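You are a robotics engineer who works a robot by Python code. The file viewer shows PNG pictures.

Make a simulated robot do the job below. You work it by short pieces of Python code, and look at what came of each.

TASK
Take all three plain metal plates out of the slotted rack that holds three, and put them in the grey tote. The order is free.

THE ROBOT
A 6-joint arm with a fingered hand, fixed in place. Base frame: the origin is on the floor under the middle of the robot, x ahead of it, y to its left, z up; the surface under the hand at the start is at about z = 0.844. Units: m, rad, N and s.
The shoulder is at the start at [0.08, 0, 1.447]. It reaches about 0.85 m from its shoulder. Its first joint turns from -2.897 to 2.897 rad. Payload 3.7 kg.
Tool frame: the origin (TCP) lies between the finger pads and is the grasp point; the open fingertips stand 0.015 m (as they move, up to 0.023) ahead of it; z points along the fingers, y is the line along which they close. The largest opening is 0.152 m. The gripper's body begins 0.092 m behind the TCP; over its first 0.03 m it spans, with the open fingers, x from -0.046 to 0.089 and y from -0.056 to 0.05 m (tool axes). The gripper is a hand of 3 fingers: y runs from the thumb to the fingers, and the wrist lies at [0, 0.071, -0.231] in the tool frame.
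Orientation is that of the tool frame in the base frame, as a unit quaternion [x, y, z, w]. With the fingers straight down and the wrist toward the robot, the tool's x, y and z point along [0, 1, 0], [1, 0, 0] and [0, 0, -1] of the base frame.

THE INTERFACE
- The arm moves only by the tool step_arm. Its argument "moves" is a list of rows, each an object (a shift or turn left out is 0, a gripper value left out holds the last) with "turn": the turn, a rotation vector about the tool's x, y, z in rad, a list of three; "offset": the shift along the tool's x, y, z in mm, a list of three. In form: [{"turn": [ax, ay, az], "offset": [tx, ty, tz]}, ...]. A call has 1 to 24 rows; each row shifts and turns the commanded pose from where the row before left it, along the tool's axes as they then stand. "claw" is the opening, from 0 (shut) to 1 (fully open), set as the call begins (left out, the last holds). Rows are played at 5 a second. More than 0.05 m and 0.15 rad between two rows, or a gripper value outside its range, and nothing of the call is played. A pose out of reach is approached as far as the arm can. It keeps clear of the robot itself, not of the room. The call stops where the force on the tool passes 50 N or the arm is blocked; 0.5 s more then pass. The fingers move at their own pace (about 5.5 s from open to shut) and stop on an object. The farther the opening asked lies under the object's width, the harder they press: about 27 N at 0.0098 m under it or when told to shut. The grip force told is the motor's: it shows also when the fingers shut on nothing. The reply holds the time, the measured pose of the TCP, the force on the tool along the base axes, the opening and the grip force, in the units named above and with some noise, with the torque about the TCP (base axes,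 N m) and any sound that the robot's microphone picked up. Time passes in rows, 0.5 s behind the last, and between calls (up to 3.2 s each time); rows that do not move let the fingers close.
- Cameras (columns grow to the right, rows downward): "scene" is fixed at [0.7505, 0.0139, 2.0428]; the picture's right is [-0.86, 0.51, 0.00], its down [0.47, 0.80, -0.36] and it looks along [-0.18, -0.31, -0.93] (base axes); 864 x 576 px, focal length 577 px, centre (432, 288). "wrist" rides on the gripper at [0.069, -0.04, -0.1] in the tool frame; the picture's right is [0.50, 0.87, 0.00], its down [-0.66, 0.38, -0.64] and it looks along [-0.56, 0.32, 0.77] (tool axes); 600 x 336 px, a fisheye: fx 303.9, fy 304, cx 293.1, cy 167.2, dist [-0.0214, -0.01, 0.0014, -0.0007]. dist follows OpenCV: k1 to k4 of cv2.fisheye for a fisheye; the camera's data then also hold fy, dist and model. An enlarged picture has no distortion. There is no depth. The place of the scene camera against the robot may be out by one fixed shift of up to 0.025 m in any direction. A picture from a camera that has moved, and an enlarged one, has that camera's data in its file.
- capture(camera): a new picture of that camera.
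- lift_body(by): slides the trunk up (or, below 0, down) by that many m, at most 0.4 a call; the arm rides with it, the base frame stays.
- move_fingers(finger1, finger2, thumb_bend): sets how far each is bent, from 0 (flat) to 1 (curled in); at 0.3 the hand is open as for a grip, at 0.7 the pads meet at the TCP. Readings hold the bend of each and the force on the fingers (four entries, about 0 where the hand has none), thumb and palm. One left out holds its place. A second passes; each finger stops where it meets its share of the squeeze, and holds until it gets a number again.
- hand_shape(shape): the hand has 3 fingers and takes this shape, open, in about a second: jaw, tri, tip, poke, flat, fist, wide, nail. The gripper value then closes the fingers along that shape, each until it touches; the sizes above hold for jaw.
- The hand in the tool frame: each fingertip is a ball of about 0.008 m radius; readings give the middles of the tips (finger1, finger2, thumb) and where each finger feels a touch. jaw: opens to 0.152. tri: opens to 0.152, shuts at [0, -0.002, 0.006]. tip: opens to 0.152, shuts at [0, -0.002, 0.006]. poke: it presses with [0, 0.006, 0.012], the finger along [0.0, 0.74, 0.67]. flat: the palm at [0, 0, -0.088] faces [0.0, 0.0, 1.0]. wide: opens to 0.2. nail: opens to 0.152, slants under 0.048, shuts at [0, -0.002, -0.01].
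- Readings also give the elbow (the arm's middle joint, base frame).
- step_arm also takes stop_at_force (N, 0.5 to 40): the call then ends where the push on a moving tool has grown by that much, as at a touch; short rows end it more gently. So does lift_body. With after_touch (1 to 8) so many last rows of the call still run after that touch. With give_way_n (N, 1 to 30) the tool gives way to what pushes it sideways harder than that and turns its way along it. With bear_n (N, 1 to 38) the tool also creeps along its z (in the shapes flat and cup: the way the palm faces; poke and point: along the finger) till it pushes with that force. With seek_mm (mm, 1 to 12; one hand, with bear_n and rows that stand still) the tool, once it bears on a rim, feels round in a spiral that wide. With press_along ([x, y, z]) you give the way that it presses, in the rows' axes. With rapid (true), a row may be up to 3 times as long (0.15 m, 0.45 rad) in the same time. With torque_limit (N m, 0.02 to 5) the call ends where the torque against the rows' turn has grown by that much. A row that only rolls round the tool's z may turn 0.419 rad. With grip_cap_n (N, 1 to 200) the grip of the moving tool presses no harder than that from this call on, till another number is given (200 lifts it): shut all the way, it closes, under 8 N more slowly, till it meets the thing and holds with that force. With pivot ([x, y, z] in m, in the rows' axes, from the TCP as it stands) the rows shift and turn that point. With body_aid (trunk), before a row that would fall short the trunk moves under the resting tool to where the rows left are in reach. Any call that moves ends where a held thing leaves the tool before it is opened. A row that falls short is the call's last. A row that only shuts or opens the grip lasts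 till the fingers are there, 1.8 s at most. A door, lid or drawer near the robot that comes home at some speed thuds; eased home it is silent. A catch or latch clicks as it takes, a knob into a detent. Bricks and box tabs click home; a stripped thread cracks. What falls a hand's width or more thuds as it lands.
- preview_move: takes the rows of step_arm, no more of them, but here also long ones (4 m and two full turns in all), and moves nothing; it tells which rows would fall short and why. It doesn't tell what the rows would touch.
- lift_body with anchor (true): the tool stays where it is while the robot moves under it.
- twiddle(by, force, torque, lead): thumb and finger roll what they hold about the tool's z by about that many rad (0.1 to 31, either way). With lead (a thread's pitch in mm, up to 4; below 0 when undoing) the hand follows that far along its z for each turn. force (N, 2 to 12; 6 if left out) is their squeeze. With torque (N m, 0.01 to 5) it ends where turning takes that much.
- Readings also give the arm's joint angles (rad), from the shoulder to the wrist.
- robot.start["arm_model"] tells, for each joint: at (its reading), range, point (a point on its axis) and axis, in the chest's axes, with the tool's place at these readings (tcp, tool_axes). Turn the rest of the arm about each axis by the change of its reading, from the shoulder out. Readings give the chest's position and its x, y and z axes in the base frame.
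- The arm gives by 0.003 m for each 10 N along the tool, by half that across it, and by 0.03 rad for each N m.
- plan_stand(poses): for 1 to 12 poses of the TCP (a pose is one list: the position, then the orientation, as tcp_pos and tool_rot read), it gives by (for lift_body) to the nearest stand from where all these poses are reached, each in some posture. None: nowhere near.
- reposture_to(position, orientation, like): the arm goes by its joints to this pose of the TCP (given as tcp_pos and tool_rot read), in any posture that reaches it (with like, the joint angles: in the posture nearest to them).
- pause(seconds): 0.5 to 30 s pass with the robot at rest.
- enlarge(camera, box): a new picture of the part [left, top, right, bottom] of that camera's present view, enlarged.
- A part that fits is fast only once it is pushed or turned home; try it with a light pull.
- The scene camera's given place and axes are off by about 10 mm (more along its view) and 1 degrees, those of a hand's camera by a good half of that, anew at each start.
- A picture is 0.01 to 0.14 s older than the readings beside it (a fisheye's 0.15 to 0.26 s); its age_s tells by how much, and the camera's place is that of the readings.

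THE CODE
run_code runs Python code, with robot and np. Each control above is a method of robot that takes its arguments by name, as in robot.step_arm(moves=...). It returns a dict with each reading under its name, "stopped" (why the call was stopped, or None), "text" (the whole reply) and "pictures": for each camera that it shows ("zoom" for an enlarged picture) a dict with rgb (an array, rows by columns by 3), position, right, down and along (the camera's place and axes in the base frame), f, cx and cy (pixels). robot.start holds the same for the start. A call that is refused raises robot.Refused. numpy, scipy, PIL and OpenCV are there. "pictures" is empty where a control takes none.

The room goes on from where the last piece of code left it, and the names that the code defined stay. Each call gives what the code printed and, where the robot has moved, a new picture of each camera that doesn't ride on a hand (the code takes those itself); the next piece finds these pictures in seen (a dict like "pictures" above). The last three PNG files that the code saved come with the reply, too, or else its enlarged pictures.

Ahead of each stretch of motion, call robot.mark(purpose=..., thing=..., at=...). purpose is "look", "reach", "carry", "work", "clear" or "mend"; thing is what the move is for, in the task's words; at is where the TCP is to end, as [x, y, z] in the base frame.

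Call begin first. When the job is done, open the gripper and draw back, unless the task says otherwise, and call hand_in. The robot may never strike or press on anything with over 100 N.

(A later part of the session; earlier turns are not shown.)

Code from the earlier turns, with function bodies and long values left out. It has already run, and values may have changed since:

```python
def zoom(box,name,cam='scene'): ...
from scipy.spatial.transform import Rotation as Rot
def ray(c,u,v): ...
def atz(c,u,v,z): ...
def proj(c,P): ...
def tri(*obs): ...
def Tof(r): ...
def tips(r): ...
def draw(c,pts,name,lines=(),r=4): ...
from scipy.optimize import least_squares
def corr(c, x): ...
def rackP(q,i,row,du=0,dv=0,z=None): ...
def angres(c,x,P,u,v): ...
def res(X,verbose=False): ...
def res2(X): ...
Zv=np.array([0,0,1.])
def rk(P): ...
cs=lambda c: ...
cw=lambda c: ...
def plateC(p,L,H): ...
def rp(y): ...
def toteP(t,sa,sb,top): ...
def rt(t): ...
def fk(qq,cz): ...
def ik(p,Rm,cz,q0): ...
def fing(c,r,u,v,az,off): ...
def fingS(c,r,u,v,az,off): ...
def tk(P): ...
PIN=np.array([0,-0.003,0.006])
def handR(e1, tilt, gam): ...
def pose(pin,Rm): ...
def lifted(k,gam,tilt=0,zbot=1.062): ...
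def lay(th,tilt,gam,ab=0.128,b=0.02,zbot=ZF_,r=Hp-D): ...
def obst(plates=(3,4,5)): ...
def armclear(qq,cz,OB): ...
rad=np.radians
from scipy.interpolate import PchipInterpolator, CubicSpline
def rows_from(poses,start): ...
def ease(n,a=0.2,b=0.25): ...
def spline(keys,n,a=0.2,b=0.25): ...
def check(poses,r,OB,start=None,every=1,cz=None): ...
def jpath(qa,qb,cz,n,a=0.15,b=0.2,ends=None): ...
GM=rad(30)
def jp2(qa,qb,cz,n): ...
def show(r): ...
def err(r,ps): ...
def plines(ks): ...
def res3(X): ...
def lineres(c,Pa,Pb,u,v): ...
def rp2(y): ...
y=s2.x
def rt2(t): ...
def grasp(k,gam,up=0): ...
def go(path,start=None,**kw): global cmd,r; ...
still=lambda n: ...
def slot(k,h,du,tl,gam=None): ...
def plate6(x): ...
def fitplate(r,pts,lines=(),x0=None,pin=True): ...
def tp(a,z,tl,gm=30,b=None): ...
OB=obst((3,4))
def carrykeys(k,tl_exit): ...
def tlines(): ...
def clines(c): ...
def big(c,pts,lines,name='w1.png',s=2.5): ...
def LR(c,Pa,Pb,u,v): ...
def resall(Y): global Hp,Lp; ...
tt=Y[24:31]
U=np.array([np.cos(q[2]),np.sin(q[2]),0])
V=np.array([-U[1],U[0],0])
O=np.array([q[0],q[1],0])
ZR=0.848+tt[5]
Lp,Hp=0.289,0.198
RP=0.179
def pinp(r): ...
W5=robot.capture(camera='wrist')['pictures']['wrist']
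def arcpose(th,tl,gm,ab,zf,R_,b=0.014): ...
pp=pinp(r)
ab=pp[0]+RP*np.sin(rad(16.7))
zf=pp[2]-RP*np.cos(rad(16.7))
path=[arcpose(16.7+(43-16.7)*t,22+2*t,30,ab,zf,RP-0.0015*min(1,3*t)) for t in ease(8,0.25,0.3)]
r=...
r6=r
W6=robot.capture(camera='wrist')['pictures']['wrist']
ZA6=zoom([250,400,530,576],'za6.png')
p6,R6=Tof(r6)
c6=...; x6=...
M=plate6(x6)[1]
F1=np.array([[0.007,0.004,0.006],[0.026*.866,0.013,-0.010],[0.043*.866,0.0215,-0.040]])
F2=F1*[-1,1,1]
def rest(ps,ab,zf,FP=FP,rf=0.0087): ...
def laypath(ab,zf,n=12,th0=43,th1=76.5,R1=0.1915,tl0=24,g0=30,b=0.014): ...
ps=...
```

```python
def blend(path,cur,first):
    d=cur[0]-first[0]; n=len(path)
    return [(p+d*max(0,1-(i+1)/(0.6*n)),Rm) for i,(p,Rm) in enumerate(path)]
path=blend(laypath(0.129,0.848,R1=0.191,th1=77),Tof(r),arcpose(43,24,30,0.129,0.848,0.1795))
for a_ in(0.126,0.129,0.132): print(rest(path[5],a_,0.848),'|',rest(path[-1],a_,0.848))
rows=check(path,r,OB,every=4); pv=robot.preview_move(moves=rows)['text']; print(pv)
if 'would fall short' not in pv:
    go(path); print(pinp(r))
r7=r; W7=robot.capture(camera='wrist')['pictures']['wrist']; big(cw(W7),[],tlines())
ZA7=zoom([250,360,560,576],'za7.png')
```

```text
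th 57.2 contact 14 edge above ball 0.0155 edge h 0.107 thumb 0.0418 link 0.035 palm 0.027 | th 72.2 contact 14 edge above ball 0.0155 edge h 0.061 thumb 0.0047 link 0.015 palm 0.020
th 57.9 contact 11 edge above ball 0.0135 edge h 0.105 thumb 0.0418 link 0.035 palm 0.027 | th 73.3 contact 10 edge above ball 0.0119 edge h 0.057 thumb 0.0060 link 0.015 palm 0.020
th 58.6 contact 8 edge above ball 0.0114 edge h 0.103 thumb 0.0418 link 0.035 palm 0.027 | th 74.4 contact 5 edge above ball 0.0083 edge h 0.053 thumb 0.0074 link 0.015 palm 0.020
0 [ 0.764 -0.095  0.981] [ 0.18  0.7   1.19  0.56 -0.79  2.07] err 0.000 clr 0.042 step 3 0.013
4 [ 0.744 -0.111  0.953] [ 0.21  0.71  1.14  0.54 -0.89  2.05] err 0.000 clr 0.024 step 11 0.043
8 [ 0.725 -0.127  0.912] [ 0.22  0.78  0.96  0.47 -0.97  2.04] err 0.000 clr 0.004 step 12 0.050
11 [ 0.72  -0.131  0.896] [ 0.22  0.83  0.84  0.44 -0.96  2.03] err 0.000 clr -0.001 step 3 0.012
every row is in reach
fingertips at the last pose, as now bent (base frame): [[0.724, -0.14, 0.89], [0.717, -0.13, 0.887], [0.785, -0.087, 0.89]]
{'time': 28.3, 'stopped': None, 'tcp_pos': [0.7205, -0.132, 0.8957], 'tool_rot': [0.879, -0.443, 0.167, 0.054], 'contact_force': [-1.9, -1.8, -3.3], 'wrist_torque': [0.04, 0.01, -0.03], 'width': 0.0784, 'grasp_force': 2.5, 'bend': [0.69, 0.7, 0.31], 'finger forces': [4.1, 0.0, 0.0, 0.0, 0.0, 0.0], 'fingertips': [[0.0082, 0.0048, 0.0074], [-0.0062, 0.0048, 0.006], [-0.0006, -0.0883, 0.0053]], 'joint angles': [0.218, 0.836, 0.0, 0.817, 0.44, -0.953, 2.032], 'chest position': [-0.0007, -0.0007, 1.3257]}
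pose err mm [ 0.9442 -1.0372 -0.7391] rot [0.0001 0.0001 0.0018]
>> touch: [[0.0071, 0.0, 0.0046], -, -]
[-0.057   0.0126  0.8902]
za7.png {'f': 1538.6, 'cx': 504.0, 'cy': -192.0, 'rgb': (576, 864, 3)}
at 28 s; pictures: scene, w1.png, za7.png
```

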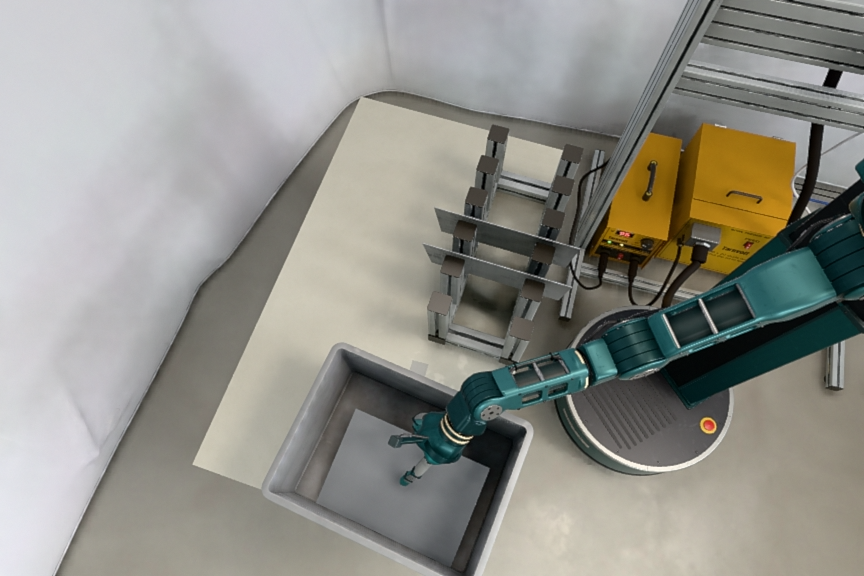

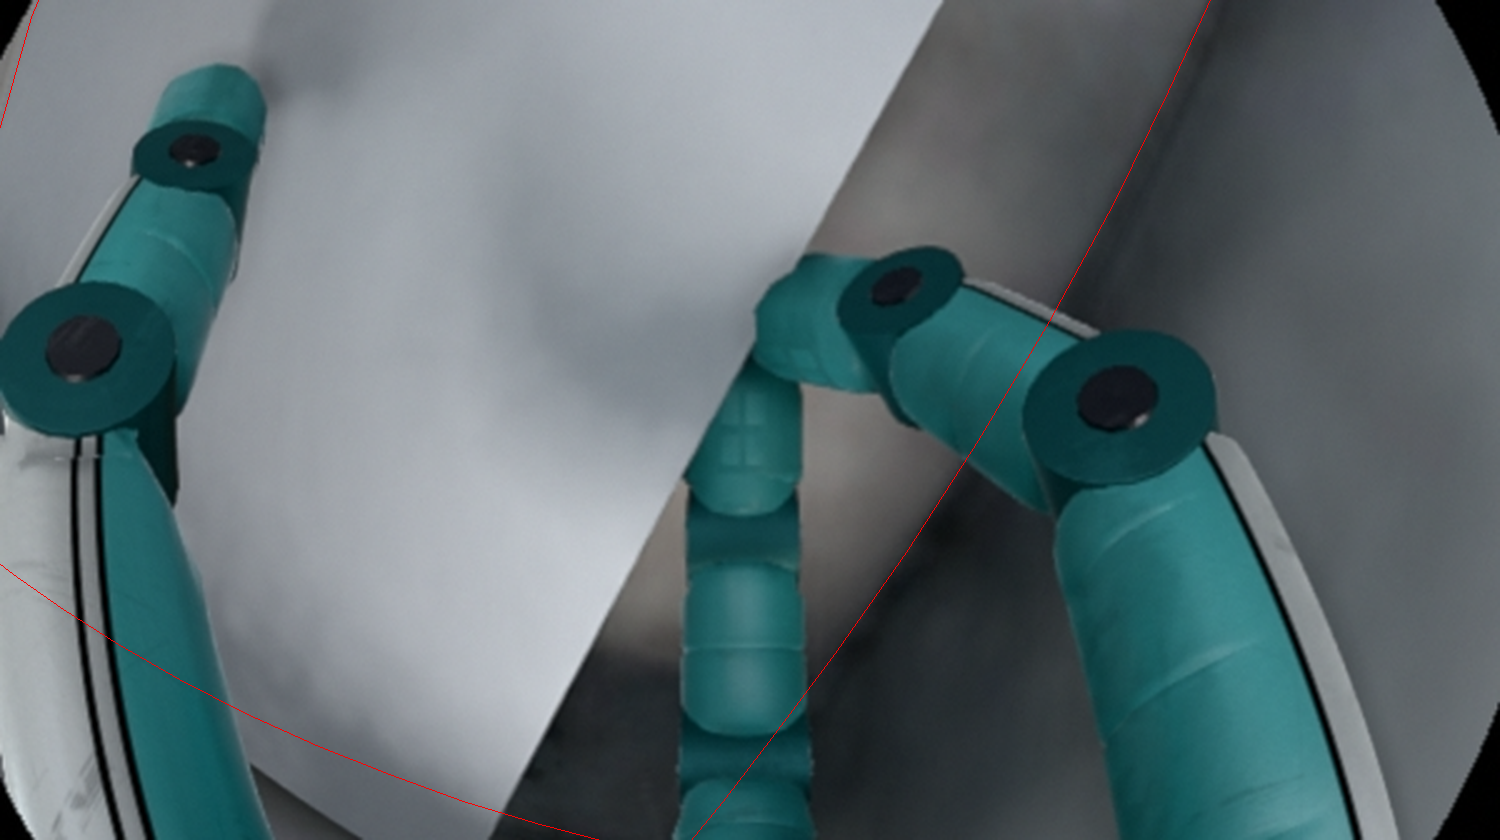

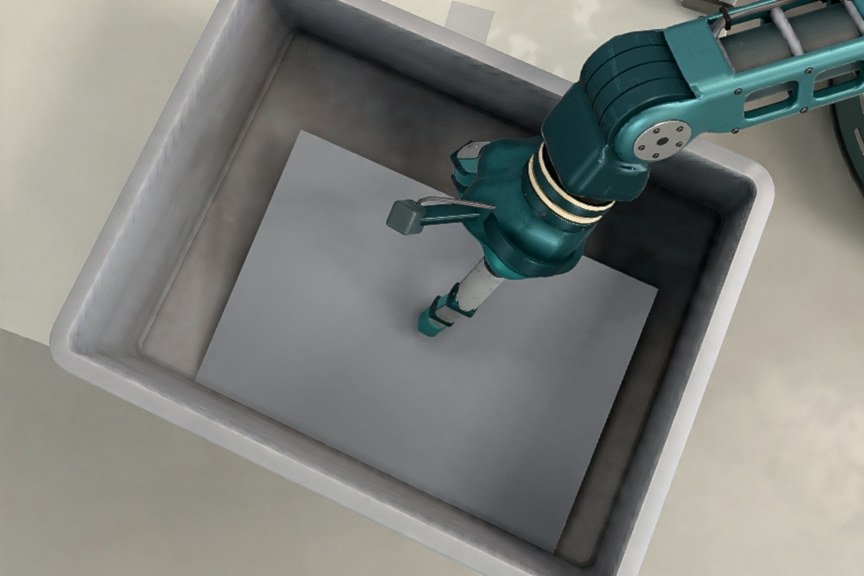

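```python
go(spline([Tof(r),tp(-0.058,0.879,1.5,19,b=0.013)],3,0.3,0.4)); print(pinp(r))
if r['stopped'] is None and np.linalg.norm(r['contact_force'])<8:
    robot.mark(purpose='clear',thing='first metal plate',at=[float(v) for v in np.array(r['tcp_pos'])+[0,0,0.15]])
    r=robot.move_fingers(finger1=0.58,finger2=0.58); print(r['text'])
r8=r; W8=robot.capture(camera='wrist')['pictures']['wrist']; big(cw(W8),[],tlines())
ZA8=zoom([250,360,560,576],'za8.png')
```

```text
{'time': 29.2, 'stopped': None, 'tcp_pos': [0.7184, -0.1331, 0.8836], 'tool_rot': [0.883, -0.44, 0.151, 0.062], 'contact_force': [-2.3, -2.5, -2.2], 'wrist_torque': [0.04, 0.02, -0.03], 'width': 0.0788, 'grasp_force': 2.2, 'bend': [0.69, 0.7, 0.31], 'finger forces': [4.8, 0.1, 0.0, 0.1, 0.0, 0.0], 'fingertips': [[0.0082, 0.0048, 0.0074], [-0.0062, 0.0048, 0.006], [-0.0006, -0.0883, 0.0053]], 'joint angles': [0.22, 0.874, 0.0, 0.702, 0.45, -0.913, 2.002], 'chest position': [-0.0009, -0.0008, 1.3257]}
pose err mm [-1.2197 -0.8074 -0.9926] rot [-0.002  -0.0045 -0.0027]
>> touch: [[0.0073, -0.0001, 0.0052], -, -]
[-0.0595  0.0131  0.878 ]
time: 30.8
tcp_pos: [0.7209, -0.1319, 0.8836]
tool_rot: [0.883, -0.44, 0.152, 0.06]
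contact_force: [0.6, 0.1, 0.2]
mean force: [-0.43, -0.42, -0.23]
wrist_torque: [0.01, -0.01, 0.01]
width: 0.0931
grasp_force: 0.1
shape: fingers
bend: [0.57, 0.57, 0.31]
finger forces: [0.1, 0.0, 0.0, 0.1, 0.0, 0.0]
fingertips: [[0.0275, 0.0152, 0.0063], [-0.0277, 0.0155, 0.0055], [-0.0006, -0.0883, 0.0053]]
joint angles: [0.218, 0.881, 0.0, 0.688, 0.454, -0.904, 1.997]
elbow: [0.3571, -0.0607, 1.133]
trunk travel left (down, up): [-0.686, 0.154]
chest position: [0.0001, 0.0001, 1.3254]
chest axes: [[1.0, -0.0001, -0.0001], [0.0001, 1.0, 0.0], [0.0001, 0.0, 1.0]]
za8.png {'f': 1538.6, 'cx': 504.0, 'cy': -192.0, 'rgb': (576, 864, 3)}
at 31 s; pictures: scene, w1.png, za8.png
```

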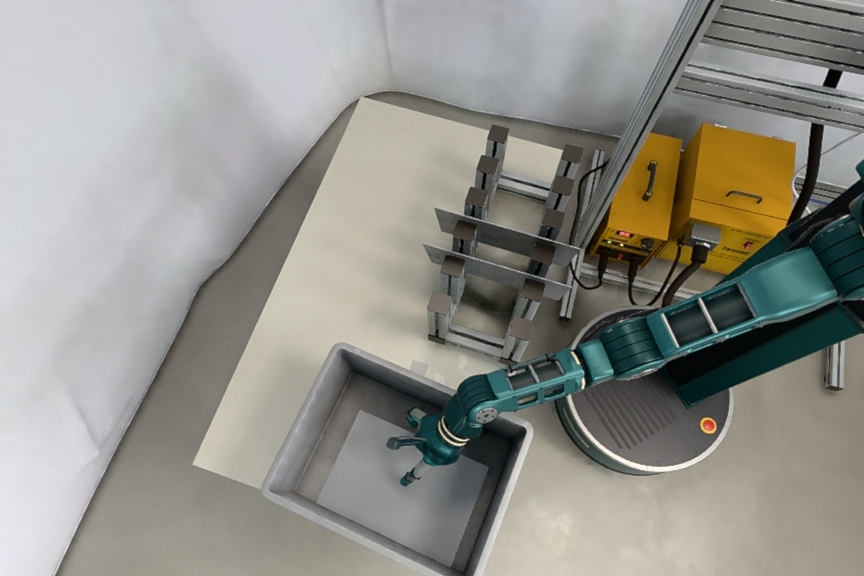

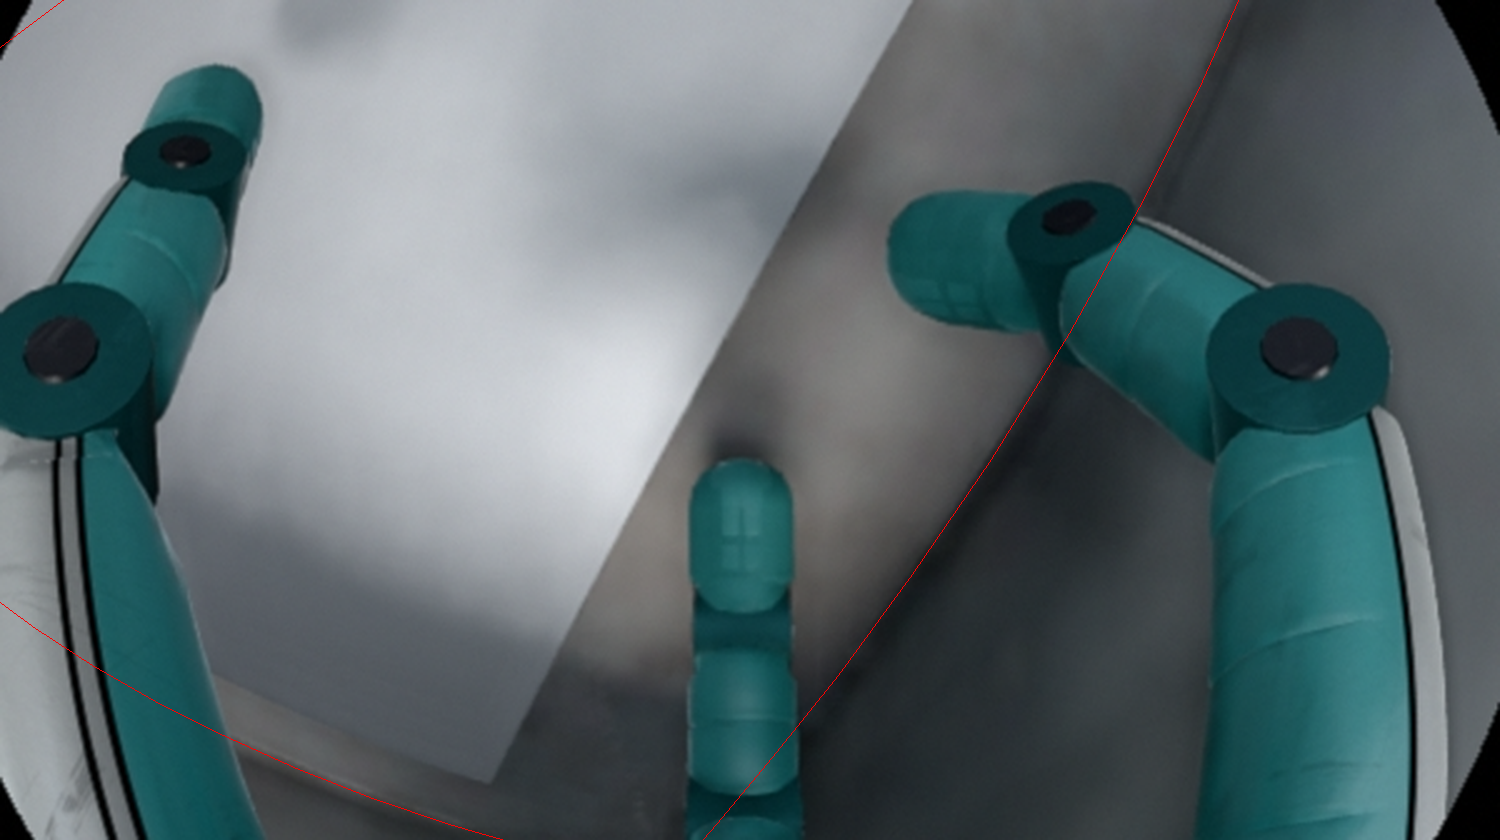

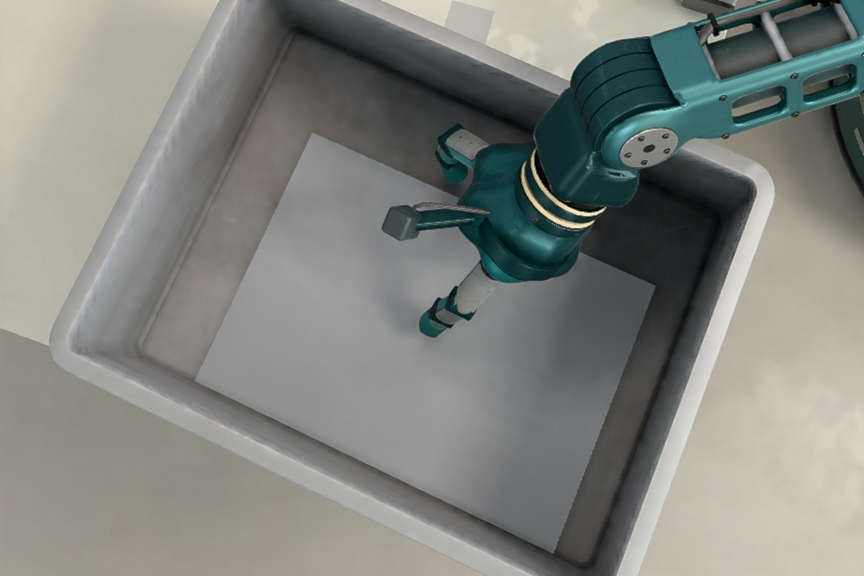

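```python
print('plate 1 in tote',[tk(atz(cs(ZA8),*p,0.8495)) for p in[(313,133),(656,286),(553,552),(195,380)]])
yy=least_squares(rp2,y,x_scale=0.01,loss='soft_l1').x; print(yy[:3],yy[3:].reshape(3,4))
D=0.018
robot.mark(purpose='clear',thing='first metal plate',at=[float(v) for v in np.array(r['tcp_pos'])+[0,0,0.148]])
r=robot.lift_body(by=0.148); show(r)
def rp_(u,v,z,tl,gm): return pose(O+U*u+V*v+Zv*z,handR(V,rad(tl),gm))
def reachpath(k,n):
    g=rk(grasp(k,GM)[0]+grasp(k,GM)[1]@PIN)
    keys=[Tof(r),tp(-0.085,1.085,-1,22,b=0.017),rp_(g[0]+0.085,g[1]-0.006,1.126,-10.5,GM-0.02),grasp(k,GM,0.056),grasp(k,GM,0.03),grasp(k,GM)]
    keys[3]=(keys[3][0]+U*0.003,keys[3][1])
    return spline(keys,n,0.15,0.3)
GM=rad(31); OB=obst((3,4))
path=reachpath(4,19); rows=check(path,r,OB,every=3); print(np.array([rk(p+Rm@PIN) for p,Rm in path]))
pv=robot.preview_move(moves=rows)['text']; print(pv)
if 'would fall short' not in pv and r['stopped'] is None:
    robot.mark(purpose='reach',thing='second metal plate',at=[float(v) for v in path[-1][0]])
    go(path,claw=0.3)
r9=r; W9=robot.capture(camera='wrist')['pictures']['wrist']; big(cw(W9),tips(r),plines((3,4)))
```

```text
plate 1 in tote [array([-0.0645, -0.1324,  0.8495]), array([-0.0647,  0.1562,  0.8495]), array([0.1337, 0.1555, 0.8495]), array([ 0.1338, -0.133 ,  0.8495])]
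[0.2888 0.201  0.883 ] [[ 0.1803 -0.0032  0.2392  0.0038]
 [ 0.2606  0.0004  0.237   0.001 ]
 [ 0.3406 -0.0015  0.2361  0.0008]]
{'time': 33.0, 'stopped': None, 'tcp_pos': [0.7206, -0.1312, 1.0302], 'tool_rot': [0.883, -0.44, 0.152, 0.062], 'contact_force': [-0.1, 0.1, -0.4], 'wrist_torque': [-0.04, 0.0, 0.02], 'width': 0.0931, 'grasp_force': 0.0, 'bend': [0.57, 0.57, 0.31], 'finger forces': [0.0, 0.0, 0.0, 0.1, 0.0, 0.0], 'fingertips': [[0.0275, 0.0152, 0.0063], [-0.0277, 0.0155, 0.0055], [-0.0006, -0.0883, 0.0053]], 'joint angles': [0.218, 0.885, 0.0, 0.674, 0.457, -0.897, 1.991], 'chest position': [0.0008, 0.0001, 1.4734]}
0 [ 0.719 -0.132  1.038] [ 0.22  0.86  0.75  0.43 -0.95  2.02] err 0.000 clr 0.130 step 8 0.008
3 [ 0.692 -0.147  1.093] [ 0.23  0.76  1.16  0.32 -1.23  2.12] err 0.000 clr 0.169 step 20 0.027
6 [ 0.633 -0.186  1.116] [ 0.31  0.63  1.51  0.31 -1.46  2.05] err 0.000 clr 0.141 step 28 0.032
9 [ 0.558 -0.238  1.129] [ 0.46  0.51  1.79  0.37 -1.67  1.9 ] err 0.000 clr 0.117 step 31 0.030
12 [ 0.486 -0.291  1.129] [ 0.63  0.42  1.95  0.42 -1.79  1.74] err 0.000 clr 0.110 step 31 0.030
15 [ 0.453 -0.318  1.092] [ 0.73  0.33  1.92  0.44 -1.73  1.61] err 0.000 clr 0.108 step 20 0.000
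18 [ 0.448 -0.322  1.065] [ 0.74  0.29  1.87  0.45 -1.65  1.56] err 0.000 clr 0.087 step 5 0.000
[[ 0.6306 -0.04    1.0323]
 [ 0.6251 -0.0386  1.0498]
 [ 0.6147 -0.0364  1.0735]
 [ 0.6001 -0.0335  1.0877]
 [ 0.5809 -0.0303  1.0965]
 [ 0.5573 -0.0267  1.1042]
 [ 0.5302 -0.0228  1.1109]
 [ 0.5009 -0.0189  1.1164]
 [ 0.4704 -0.0151  1.1207]
 [ 0.4397 -0.0114  1.1238]
 [ 0.4099 -0.008   1.1255]
 [ 0.3819 -0.0051  1.1259]
 [ 0.351  -0.002   1.1231]
 [ 0.3248  0.0002  1.1168]
 [ 0.3134  0.0005  1.1051]
 [ 0.3081  0.0005  1.0859]
 [ 0.3046  0.0005  1.0727]
 [ 0.3025  0.0005  1.0637]
 [ 0.3016  0.0005  1.0588]]
every row is in reach
fingertips at the last pose, as now bent (base frame): [[0.457, -0.352, 1.079], [0.42, -0.321, 1.051], [0.513, -0.268, 1.041]]
{'time': 37.1, 'stopped': None, 'tcp_pos': [0.4471, -0.3241, 1.0659], 'tool_rot': [0.888, -0.357, 0.199, 0.213], 'contact_force': [-0.1, -0.2, 0.5], 'wrist_torque': [-0.01, 0.02, 0.0], 'width': 0.0445, 'grasp_force': 0.2, 'bend': [0.58, 0.58, 0.58], 'finger forces': [0.1, 0.1, 0.0, 0.0, 0.0, 0.0], 'fingertips': [[0.0273, 0.0151, 0.0052], [-0.0263, 0.0159, 0.0056], [0.0, -0.0309, 0.006]], 'joint angles': [0.745, 0.29, 0.0, 1.876, 0.449, -1.649, 1.557], 'chest position': [0.001, 0.0, 1.4731]}
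pose err mm [-1.1533 -2.0192  1.3505] rot [ 0.0022  0.0058 -0.0002]
at 37 s; pictures: scene, w1.png
```

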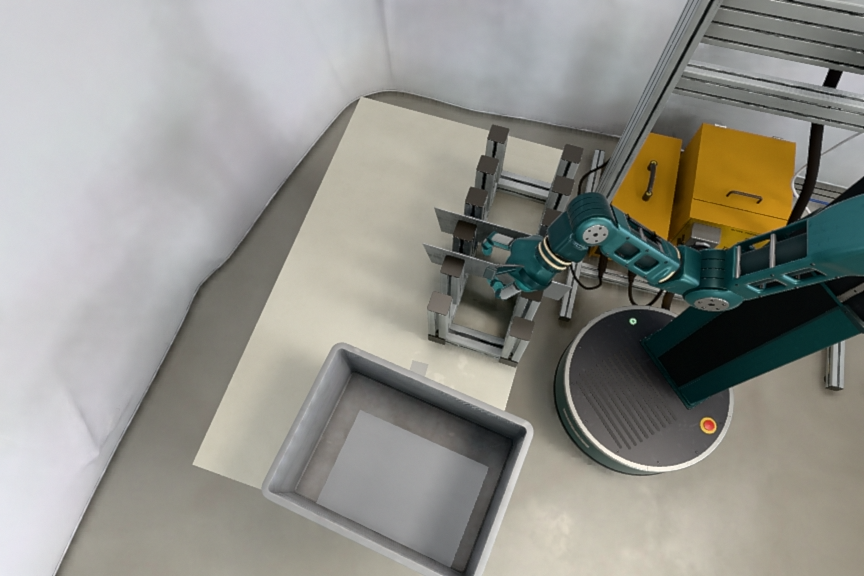

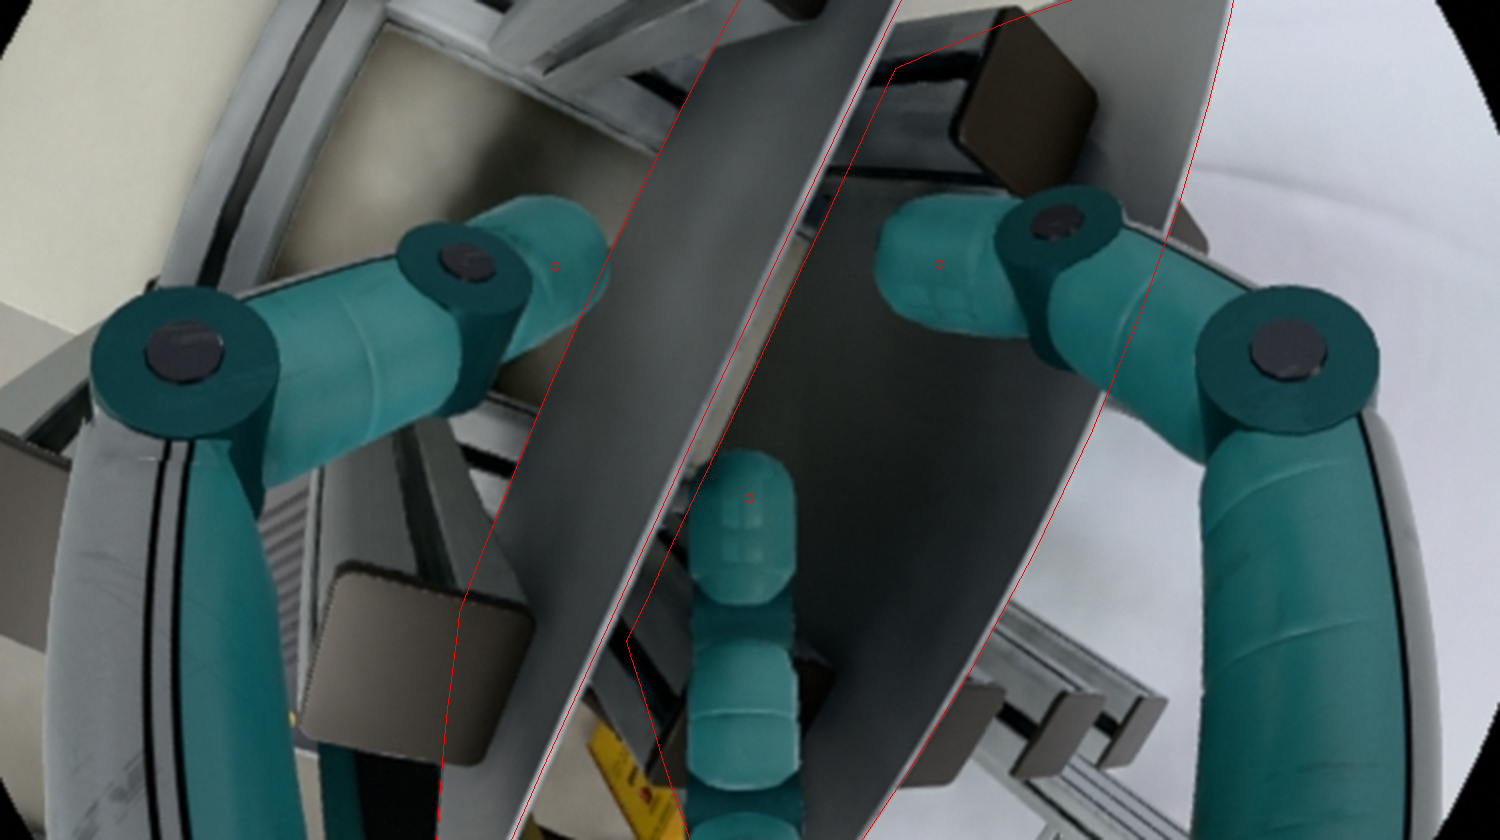

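```python
def carrypath(k,tl,n=24):
    g=np.degrees(GM)
    keys=[Tof(r),slot(k,0.03,0.005,-10)]+carrykeys(k,tl)+[slot(k,0.193,0.115,tl+3),tp(-0.12,1.243,17,g),tp(0.035,1.222,21,g,b=0.011),tp(0.068,1.178,22,g,b=0.010)]
    return spline(keys,n,0.14,0.16)
RP=0.180
path=carrypath(4,10); rows=check(path,r,obst((3,)),every=2); print(np.array([rk(p+Rm@PIN) for p,Rm in path]))
pv=robot.preview_move(moves=rows)['text']; print(pv)
okrows=max(np.linalg.norm(x_['offset']) for x_ in rows)<49.9
if 'would fall short' not in pv and okrows:
    r=robot.step_arm(moves=still(1),claw=0); show(r)
    if r['grasp_force']>20 and r['finger forces'][4]>15:
        robot.mark(purpose='carry',thing='second metal plate',at=[float(v) for v in tp(-0.058,0.881,1.5,19,b=0.012)[0]])
        go(carrypath(4,10)); print(pinp(r))
r10=r; W10=robot.capture(camera='wrist')['pictures']['wrist']; big(cw(W10),[],tlines())
ZA10=zoom([230,380,530,576],'za10.png')
```

```text
0 [ 0.447 -0.324  1.074] [ 0.76  0.3   1.89  0.47 -1.68  1.57] err 0.000 clr 0.105 step 8 0.016
2 [ 0.442 -0.328  1.116] [ 0.82  0.36  1.97  0.59 -1.79  1.64] err 0.000 clr 0.110 step 26 0.054
4 [ 0.428 -0.34   1.18 ] [ 0.96  0.47  2.04  0.84 -1.91  1.79] err 0.000 clr 0.123 step 34 0.087
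6 [ 0.428 -0.34   1.245] [ 1.04  0.6   2.05  1.07 -1.94  2.  ] err 0.000 clr 0.135 step 34 0.070
8 [ 0.476 -0.297  1.257] [ 0.89  0.6   2.09  0.99 -1.87  2.1 ] err 0.000 clr 0.130 step 36 0.014
10 [ 0.528 -0.257  1.256] [ 0.72  0.6   2.07  0.83 -1.77  2.15] err 0.000 clr 0.136 step 33 0.017
12 [ 0.585 -0.221  1.253] [ 0.55  0.63  1.98  0.67 -1.64  2.18] err 0.000 clr 0.152 step 34 0.018
14 [ 0.642 -0.185  1.249] [ 0.41  0.67  1.83  0.54 -1.49  2.21] err 0.000 clr 0.176 step 34 0.015
16 [ 0.697 -0.147  1.244] [ 0.28  0.74  1.64  0.44 -1.33  2.24] err 0.000 clr 0.205 step 35 0.012
18 [ 0.755 -0.105  1.237] [ 0.18  0.83  1.4   0.39 -1.13  2.25] err 0.000 clr 0.218 step 35 0.017
20 [ 0.799 -0.074  1.222] [ 0.12  0.91  1.13  0.38 -0.92  2.23] err 0.000 clr 0.232 step 25 0.012
22 [ 0.817 -0.061  1.189] [ 0.09  0.94  0.95  0.42 -0.75  2.18] err 0.000 clr 0.226 step 17 0.004
23 [ 0.82  -0.059  1.182] [ 0.09  0.94  0.91  0.43 -0.72  2.16] err 0.000 clr 0.224 step 8 0.002
[[ 0.299  -0.      1.068 ]
 [ 0.2977  0.0004  1.0848]
 [ 0.294   0.0005  1.1101]
 [ 0.2859  0.0005  1.1426]
 [ 0.2762  0.0005  1.1751]
 [ 0.2675  0.0005  1.2074]
 [ 0.2769  0.0005  1.2404]
 [ 0.305   0.0005  1.2497]
 [ 0.3412  0.0004  1.2524]
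 [ 0.3741 -0.0014  1.2521]
 [ 0.407  -0.0052  1.2513]
 [ 0.44   -0.0105  1.2502]
 [ 0.473  -0.0166  1.2487]
 [ 0.506  -0.0228  1.2469]
 [ 0.539  -0.0287  1.245 ]
 [ 0.5719 -0.0335  1.2429]
 [ 0.6065 -0.0378  1.2405]
 [ 0.6422 -0.0419  1.2374]
 [ 0.6767 -0.0458  1.2331]
 [ 0.7075 -0.0492  1.2269]
 [ 0.7306 -0.0519  1.2179]
 [ 0.7447 -0.0536  1.2001]
 [ 0.7529 -0.0546  1.1852]
 [ 0.7565 -0.0551  1.178 ]]
every row is in reach
fingertips at the last pose, as now bent (base frame): [[0.824, -0.089, 1.183], [0.804, -0.047, 1.157], [0.849, -0.042, 1.187]]
{'time': 40.3, 'stopped': None, 'tcp_pos': [0.4482, -0.3237, 1.0657], 'tool_rot': [0.888, -0.357, 0.197, 0.214], 'contact_force': [0.4, -1.6, -1.1], 'wrist_torque': [-0.03, 0.08, 0.01], 'width': 0.0052, 'grasp_force': 26.5, 'bend': [0.71, 0.71, 0.67], 'finger forces': [0.0, 0.0, 0.0, 0.0, 19.6, 0.0], 'fingertips': [[0.0062, 0.0027, 0.0047], [-0.0043, 0.0038, 0.0044], [-0.0001, -0.0092, 0.0035]], 'joint angles': [0.744, 0.29, 0.0, 1.876, 0.447, -1.651, 1.557], 'chest position': [-0.0004, -0.0009, 1.4738]}
{'time': 46.3, 'stopped': None, 'tcp_pos': [0.8206, -0.058, 1.1813], 'tool_rot': [0.825, -0.467, 0.314, -0.046], 'contact_force': [-0.3, 0.2, -7.2], 'wrist_torque': [-0.11, 0.18, 0.0], 'width': 0.0048, 'grasp_force': 26.8, 'bend': [0.71, 0.71, 0.67], 'finger forces': [0.0, 0.1, 0.0, 0.0, 21.7, 0.1], 'fingertips': [[0.0049, 0.0029, 0.0054], [-0.005, 0.0029, 0.0063], [0.0007, -0.01, 0.0034]], 'joint angles': [0.086, 0.942, 0.0, 0.909, 0.421, -0.723, 2.168], 'chest position': [0.0026, 0.0007, 1.473]}
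pose err mm [ 0.6527  0.6515 -0.3447] rot [-0.0059 -0.0032 -0.0011]
>> touch: [-, -, [-0.0005, -0.0049, 0.0043]]
[0.0689 0.0101 1.1776]
za10.png {'f': 1661.7, 'cx': 581.8, 'cy': -253.4, 'rgb': (576, 864, 3)}
at 46 s; pictures: scene, w1.png, za10.png
```

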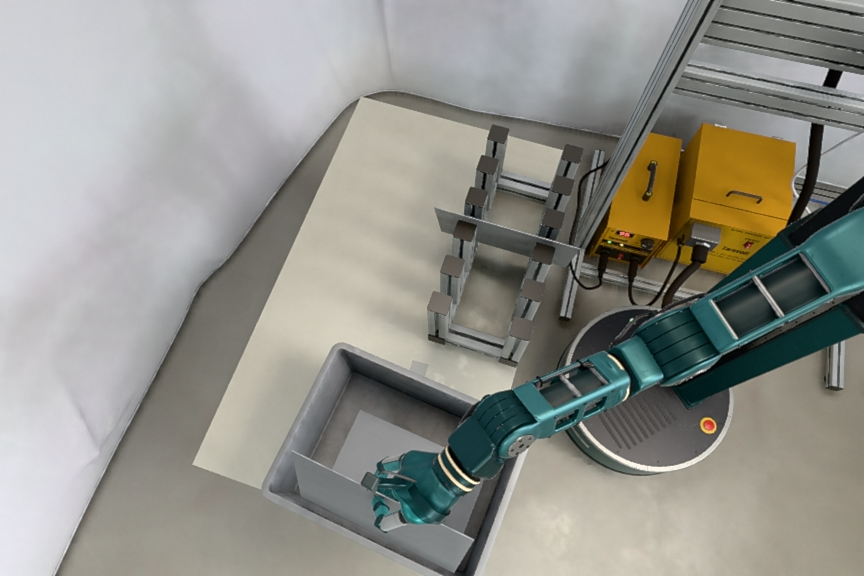

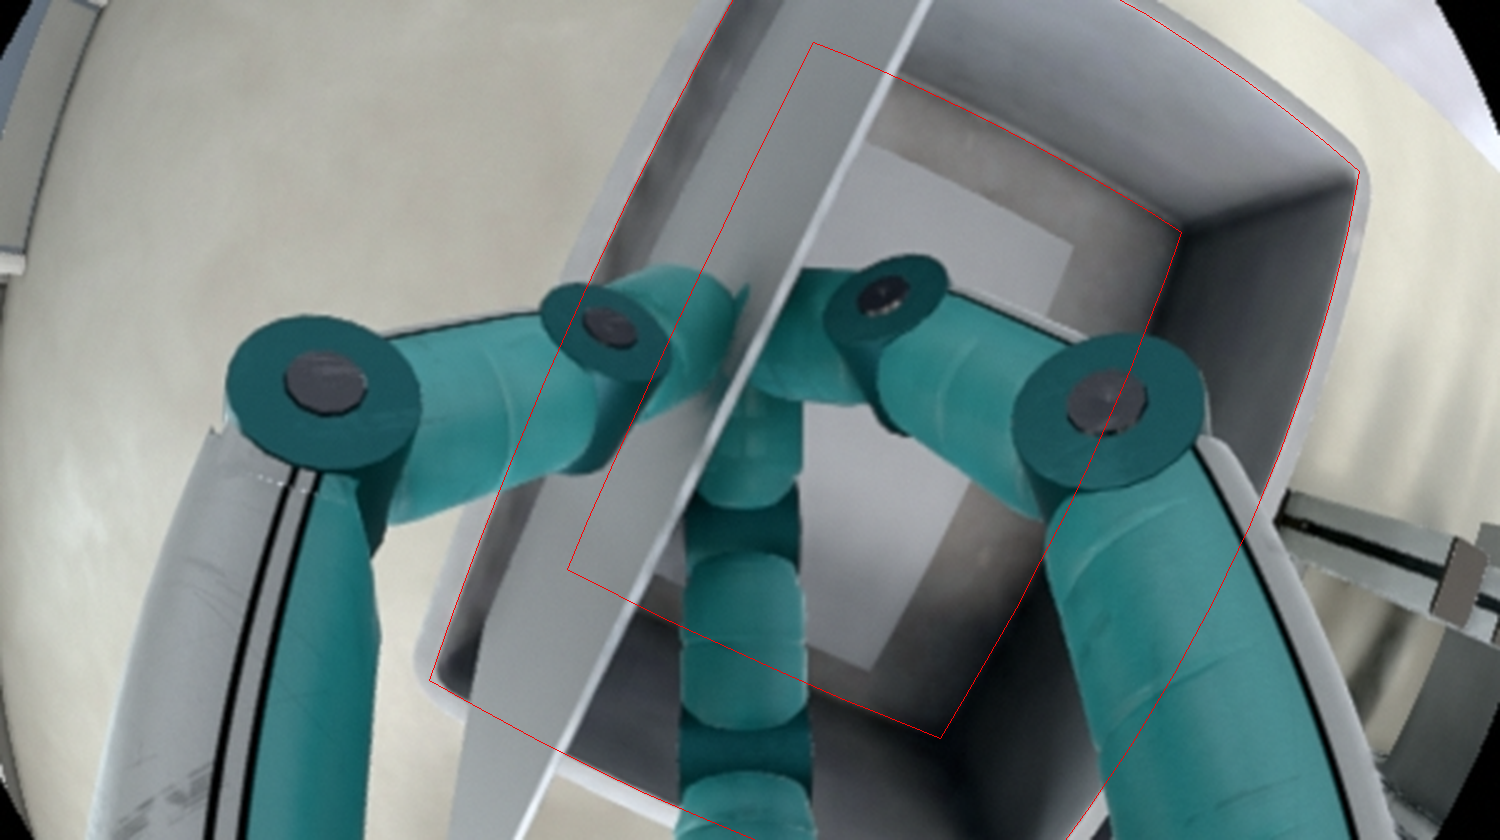

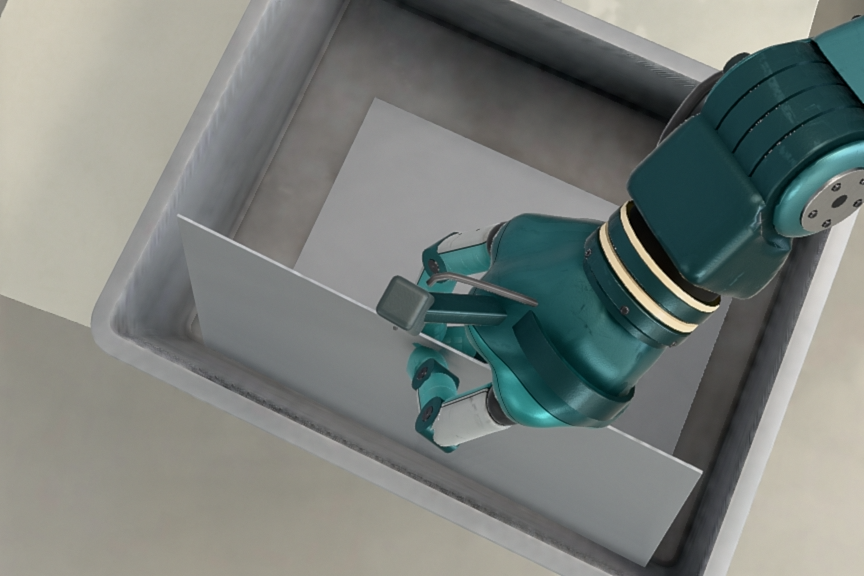

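```python
D=0.019
c10,x10=fitplate(r10,[(cs(ZA10),0,178,214),(cs(ZA10),1,703,472),(cs(ZA10),2,646,566),(cs(ZA10),3,205,343)],[(cw(W10),0,927/2.5,2/2.5),(cw(W10),0,520/2.5,837/2.5),(cw(W10),2,775/2.5,15/2.5),(cw(W10),2,652/2.5,250/2.5),(cw(W10),2,500/2.5,590/2.5)])
print([tk(p) for p in c10])
```

```text
yaw,tilt,roll deg [35.9541 18.2863  0.7491] pinch in plate [-0.0014 -0.0003 -0.0205] res [-0.6  0.7 -0.1  0.8 -0.1 -0.1 -0.   0.4  1.3  0.7 -0.8 -0.5  0.4 -0.7 -0.3]
[array([ 0.0602, -0.1336,  1.1962]), array([0.065 , 0.1553, 1.1998]), array([0.1271, 0.1566, 1.0118]), array([ 0.1223, -0.1323,  1.0082])]
at 46 s; pictures: none, as the robot has not moved
```

```python
def setdown(th,zf,dyaw,ab=0.128,Rr=0.178,b=0.011):
    g=np.degrees(GM); Rz=Rot.from_euler('z',rad(dyaw)).as_matrix()
    def yw(ps): return pose(ps[0]+ps[1]@PIN,Rz@ps[1])
    td=yw(arcpose(th,22,g,ab,zf,Rr-0.0005,b))
    return spline([Tof(r),td],3,0.2,0.6)+[yw(arcpose(th+(39-th)*t,22+2.5*t,g,ab,zf,Rr-0.001,b)) for t in ease(6,0.3,0.3)]
r=robot.lift_body(by=-0.146); show(r); print(pinp(r))
if r['stopped'] is None and r['contact_force'][2]<-4.5:
    go(setdown(18.3,0.8495,1.0)); print(pinp(r))
    if r['stopped'] is None and r['contact_force'][2]>-5:
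        r=robot.move_fingers(thumb_bend=0.3); print(r['text'])
r11=r; W11=robot.capture(camera='wrist')['pictures']['wrist']; big(cw(W11),[],tlines())
ZA11=zoom([250,400,530,576],'za11.png')
```

```text
{'time': 48.9, 'stopped': None, 'tcp_pos': [0.8209, -0.0575, 1.0368], 'tool_rot': [0.824, -0.467, 0.317, -0.047], 'contact_force': [-0.4, -0.2, -6.4], 'wrist_torque': [-0.14, 0.19, -0.01], 'width': 0.0047, 'grasp_force': 27.1, 'bend': [0.71, 0.71, 0.67], 'finger forces': [0.0, 0.0, 0.1, 0.0, 21.7, 0.1], 'fingertips': [[0.0049, 0.0029, 0.0054], [-0.005, 0.0029, 0.0063], [0.0007, -0.01, 0.0034]], 'joint angles': [0.084, 0.946, 0.0, 0.904, 0.424, -0.716, 2.162], 'chest position': [0.0005, 0.0016, 1.3275]}
[0.0694 0.0103 1.0332]
{'time': 51.1, 'stopped': None, 'tcp_pos': [0.7782, -0.0896, 0.99], 'tool_rot': [0.821, -0.465, 0.323, -0.071], 'contact_force': [-0.4, -0.9, -1.4], 'wrist_torque': [0.09, -0.02, -0.06], 'width': 0.0049, 'grasp_force': 27.1, 'bend': [0.71, 0.71, 0.68], 'finger forces': [0.0, 0.1, 0.1, 0.0, 26.4, 0.0], 'fingertips': [[0.0059, 0.0035, 0.0058], [-0.0039, 0.0022, 0.005], [-0.0002, -0.0092, 0.0034]], 'joint angles': [0.169, 0.738, 0.0, 1.127, 0.578, -0.747, 2.04], 'chest position': [-0.001, 0.0004, 1.3275]}
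pose err mm [-0.0618 -0.5273 -0.4907] rot [-0.0003 -0.0023  0.0057]
>> touch: [-, -, [-0.0006, -0.004, 0.0053]]
[0.0162 0.0106 0.9866]
time: 52.3
tcp_pos: [0.7763, -0.0886, 0.9898]
tool_rot: [0.823, -0.463, 0.323, -0.069]
contact_force: [-1.1, -0.5, -1.0]
mean force: [-1.11, -1.06, -1.55]
wrist_torque: [0.01, 0.03, 0.01]
width: 0.0609
grasp_force: 0.0
shape: fingers
bend: [0.71, 0.72, 0.48]
finger forces: [0.0, 0.1, 0.0, 0.0, 0.0, 0.1]
fingertips: [[0.0059, 0.0035, 0.0058], [-0.0039, 0.0022, 0.005], [-0.0002, -0.0719, 0.0091]]
joint angles: [0.168, 0.737, 0.0, 1.127, 0.574, -0.749, 2.039]
elbow: [0.3347, -0.0442, 1.0982]
trunk travel left (down, up): [-0.688, 0.152]
chest position: [-0.001, 0.0004, 1.3275]
chest axes: [[1.0, 0.0001, -0.0002], [-0.0001, 1.0, 0.0002], [0.0002, -0.0002, 1.0]]
za11.png {'f': 1780.3, 'cx': 561.6, 'cy': -312.7, 'rgb': (576, 864, 3)}
at 52 s; pictures: scene, w1.png, za11.png
```

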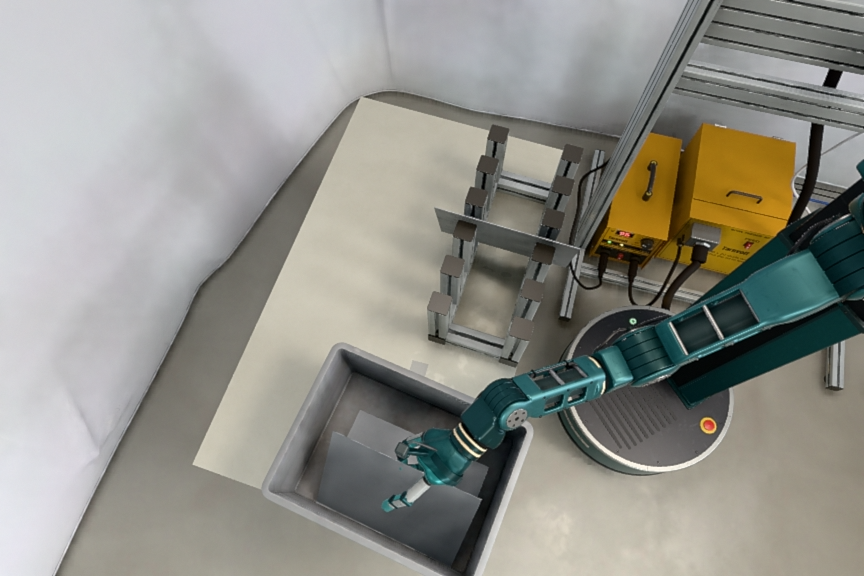

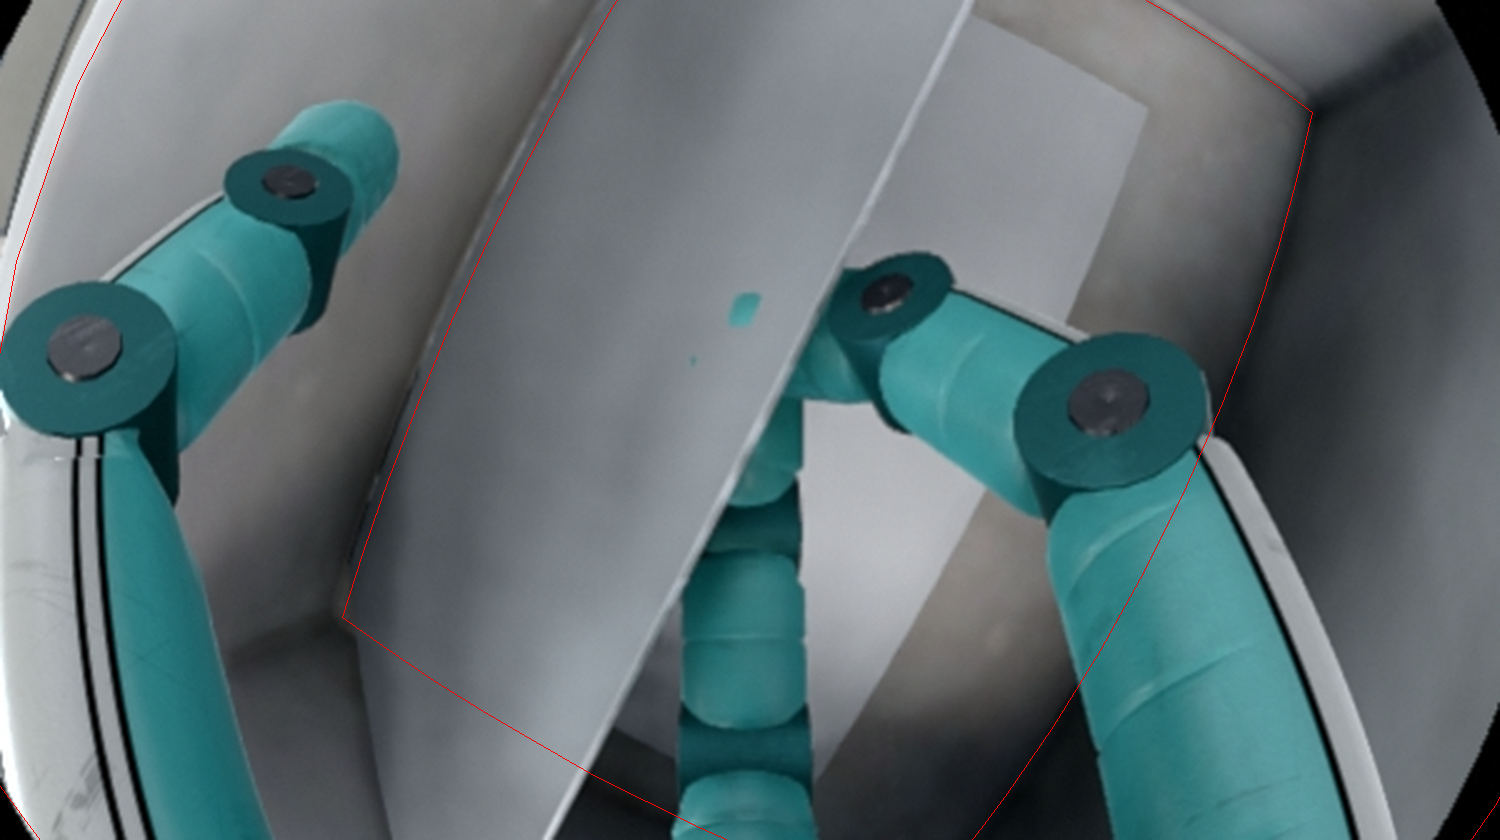

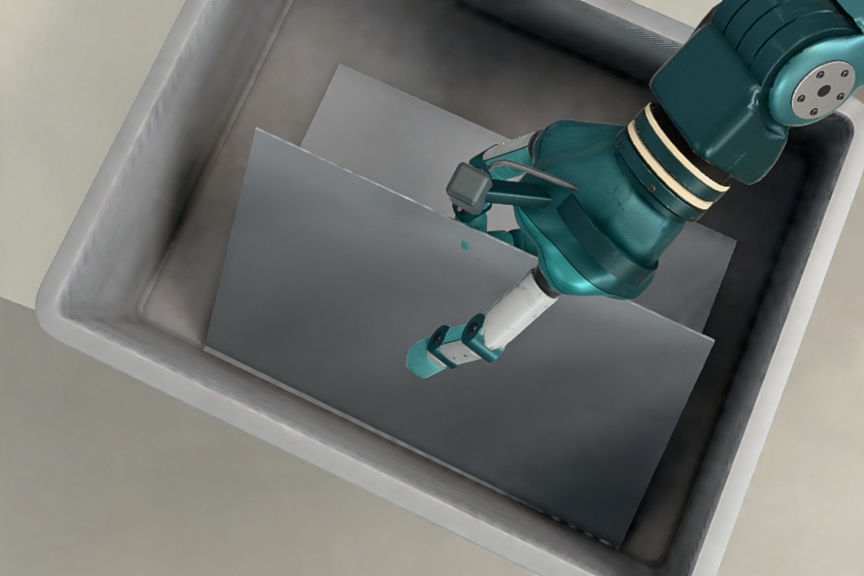

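```python
c11,x11=fitplate(r11,[(cs(ZA11),0,256,127),(cs(ZA11),1,715,340),(cs(ZA11),2,620,544),(cs(ZA11),3,206,345)],[(cw(W11),0,970/2.5,2/2.5),(cw(W11),0,860/2.5,220/2.5),(cw(W11),0,547/2.5,837/2.5)],x0=np.r_[Tof(r11)[0],tt[2],0.7,0],pin=False)
print([tk(p) for p in c11]); M=plate6(x11)[1]
for t in tips(r11): print(M.T@(t-x11[:3]))
def laypath2(zf,n=14,b=0.011,th0=39,th1=80.3):
    g0=np.degrees(GM); T=[39,45,60,77,80.6]
    fR=PchipInterpolator(T,[0.179,0.180,0.184,0.1903,0.1905]); ft=PchipInterpolator(T,[24.5,23,15,3.5,1.5]); fg=PchipInterpolator(T,[g0,g0-1.5,25,20,19])
    f=lambda th:arcpose(th,float(ft(th)),float(fg(th)),0.129,zf,float(fR(th)),b)
    return blend([f(th0+(th1-th0)*t) for t in ease(n,0.2,0.35)],Tof(r),f(th0))
path=laypath2(0.8495)
for ps in path[::2]+[path[-1]]: print(tk(ps[0]+ps[1]@PIN),rest(ps,0.1335,0.8495),'|',rest(ps,0.130,0.8495)[18:70])
print('first plate:',rest(Tof(r7),0.1335,0.848))
rows=check(path,r,obst((3,)),every=4); print(robot.preview_move(moves=rows)['text'])
```

```text
yaw,tilt,roll deg [37.0328 39.333  -0.1059] pinch in plate [-0.0064  0.0009 -0.0219] res [-2.7  3.2 -0.4  2.8  1.2  1.2 -1.  -1.5  1.1  2.4  2. ]
[array([ 0.0047, -0.1323,  1.008 ]), array([0.0056, 0.1567, 1.0076]), array([0.1311, 0.1561, 0.8544]), array([ 0.1302, -0.1329,  0.8548])]
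[-0.0111 -0.0047 -0.0183]
[-0.0111  0.0042 -0.0227]
[ 0.0602  0.0002 -0.0435]
[0.0129 0.0123 0.9847] th 40.8 contact 0 edge above ball 0.0143 edge h 0.150 thumb 0.0657 link 0.066 palm 0.068 | edge above ball 0.0161 edge h 0.152 thumb 0.0662 lin
[-0.0009  0.0119  0.9736] th 46.2 contact 9 edge above ball 0.0125 edge h 0.137 thumb 0.0618 link 0.057 palm 0.055 |  edge above ball 0.0143 edge h 0.139 thumb 0.0624 li
[-0.0182  0.0116  0.9565] th 53.0 contact 8 edge above ball 0.0114 edge h 0.119 thumb 0.0522 link 0.046 palm 0.035 |  edge above ball 0.0136 edge h 0.121 thumb 0.0524 li
[-0.0334  0.0112  0.9371] th 60.0 contact 7 edge above ball 0.0102 edge h 0.099 thumb 0.0398 link 0.035 palm 0.027 |  edge above ball 0.0129 edge h 0.102 thumb 0.0396 li
[-0.0469  0.011   0.9158] th 67.4 contact 5 edge above ball 0.0082 edge h 0.076 thumb 0.0249 link 0.025 palm 0.019 | edge above ball 0.0114 edge h 0.079 thumb 0.0242 lin
[-0.0554  0.011   0.8959] th 73.8 contact 4 edge above ball 0.0070 edge h 0.055 thumb 0.0110 link 0.017 palm 0.019 | edge above ball 0.0113 edge h 0.060 thumb 0.0094 lin
[-0.0583  0.011   0.8841] th 77.1 contact 5 edge above ball 0.0076 edge h 0.044 thumb 0.0028 link 0.013 palm 0.021 |  edge above ball 0.0123 edge h 0.049 thumb 0.0008 li
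[-0.0588  0.011   0.8816] th 77.8 contact 5 edge above ball 0.0077 edge h 0.042 thumb 0.0011 link 0.012 palm 0.022 |  edge above ball 0.0127 edge h 0.047 thumb -0.0011 l
first plate: th 75.1 contact 3 edge above ball 0.0067 edge h 0.051 thumb 0.0078 link 0.015 palm 0.020
0 [ 0.774 -0.09   0.988] [ 0.17  0.72  1.15  0.55 -0.75  2.07] err 0.000 clr 0.049 step 3 0.016
4 [ 0.751 -0.11   0.961] [ 0.21  0.72  1.14  0.56 -0.86  2.04] err 0.000 clr 0.031 step 12 0.043
8 [ 0.729 -0.127  0.921] [ 0.23  0.77  0.98  0.49 -0.96  2.03] err 0.000 clr 0.010 step 12 0.053
12 [ 0.721 -0.134  0.89 ] [ 0.22  0.86  0.74  0.45 -0.92  2.  ] err 0.000 clr -0.002 step 5 0.016
13 [ 0.72  -0.134  0.887] [ 0.22  0.87  0.71  0.45 -0.92  2.  ] err 0.000 clr -0.003 step 2 0.008
every row is in reach
fingertips at the last pose, as now bent (base frame): [[0.724, -0.143, 0.884], [0.719, -0.135, 0.88], [0.781, -0.094, 0.88]]
at 52 s; pictures: scene
```

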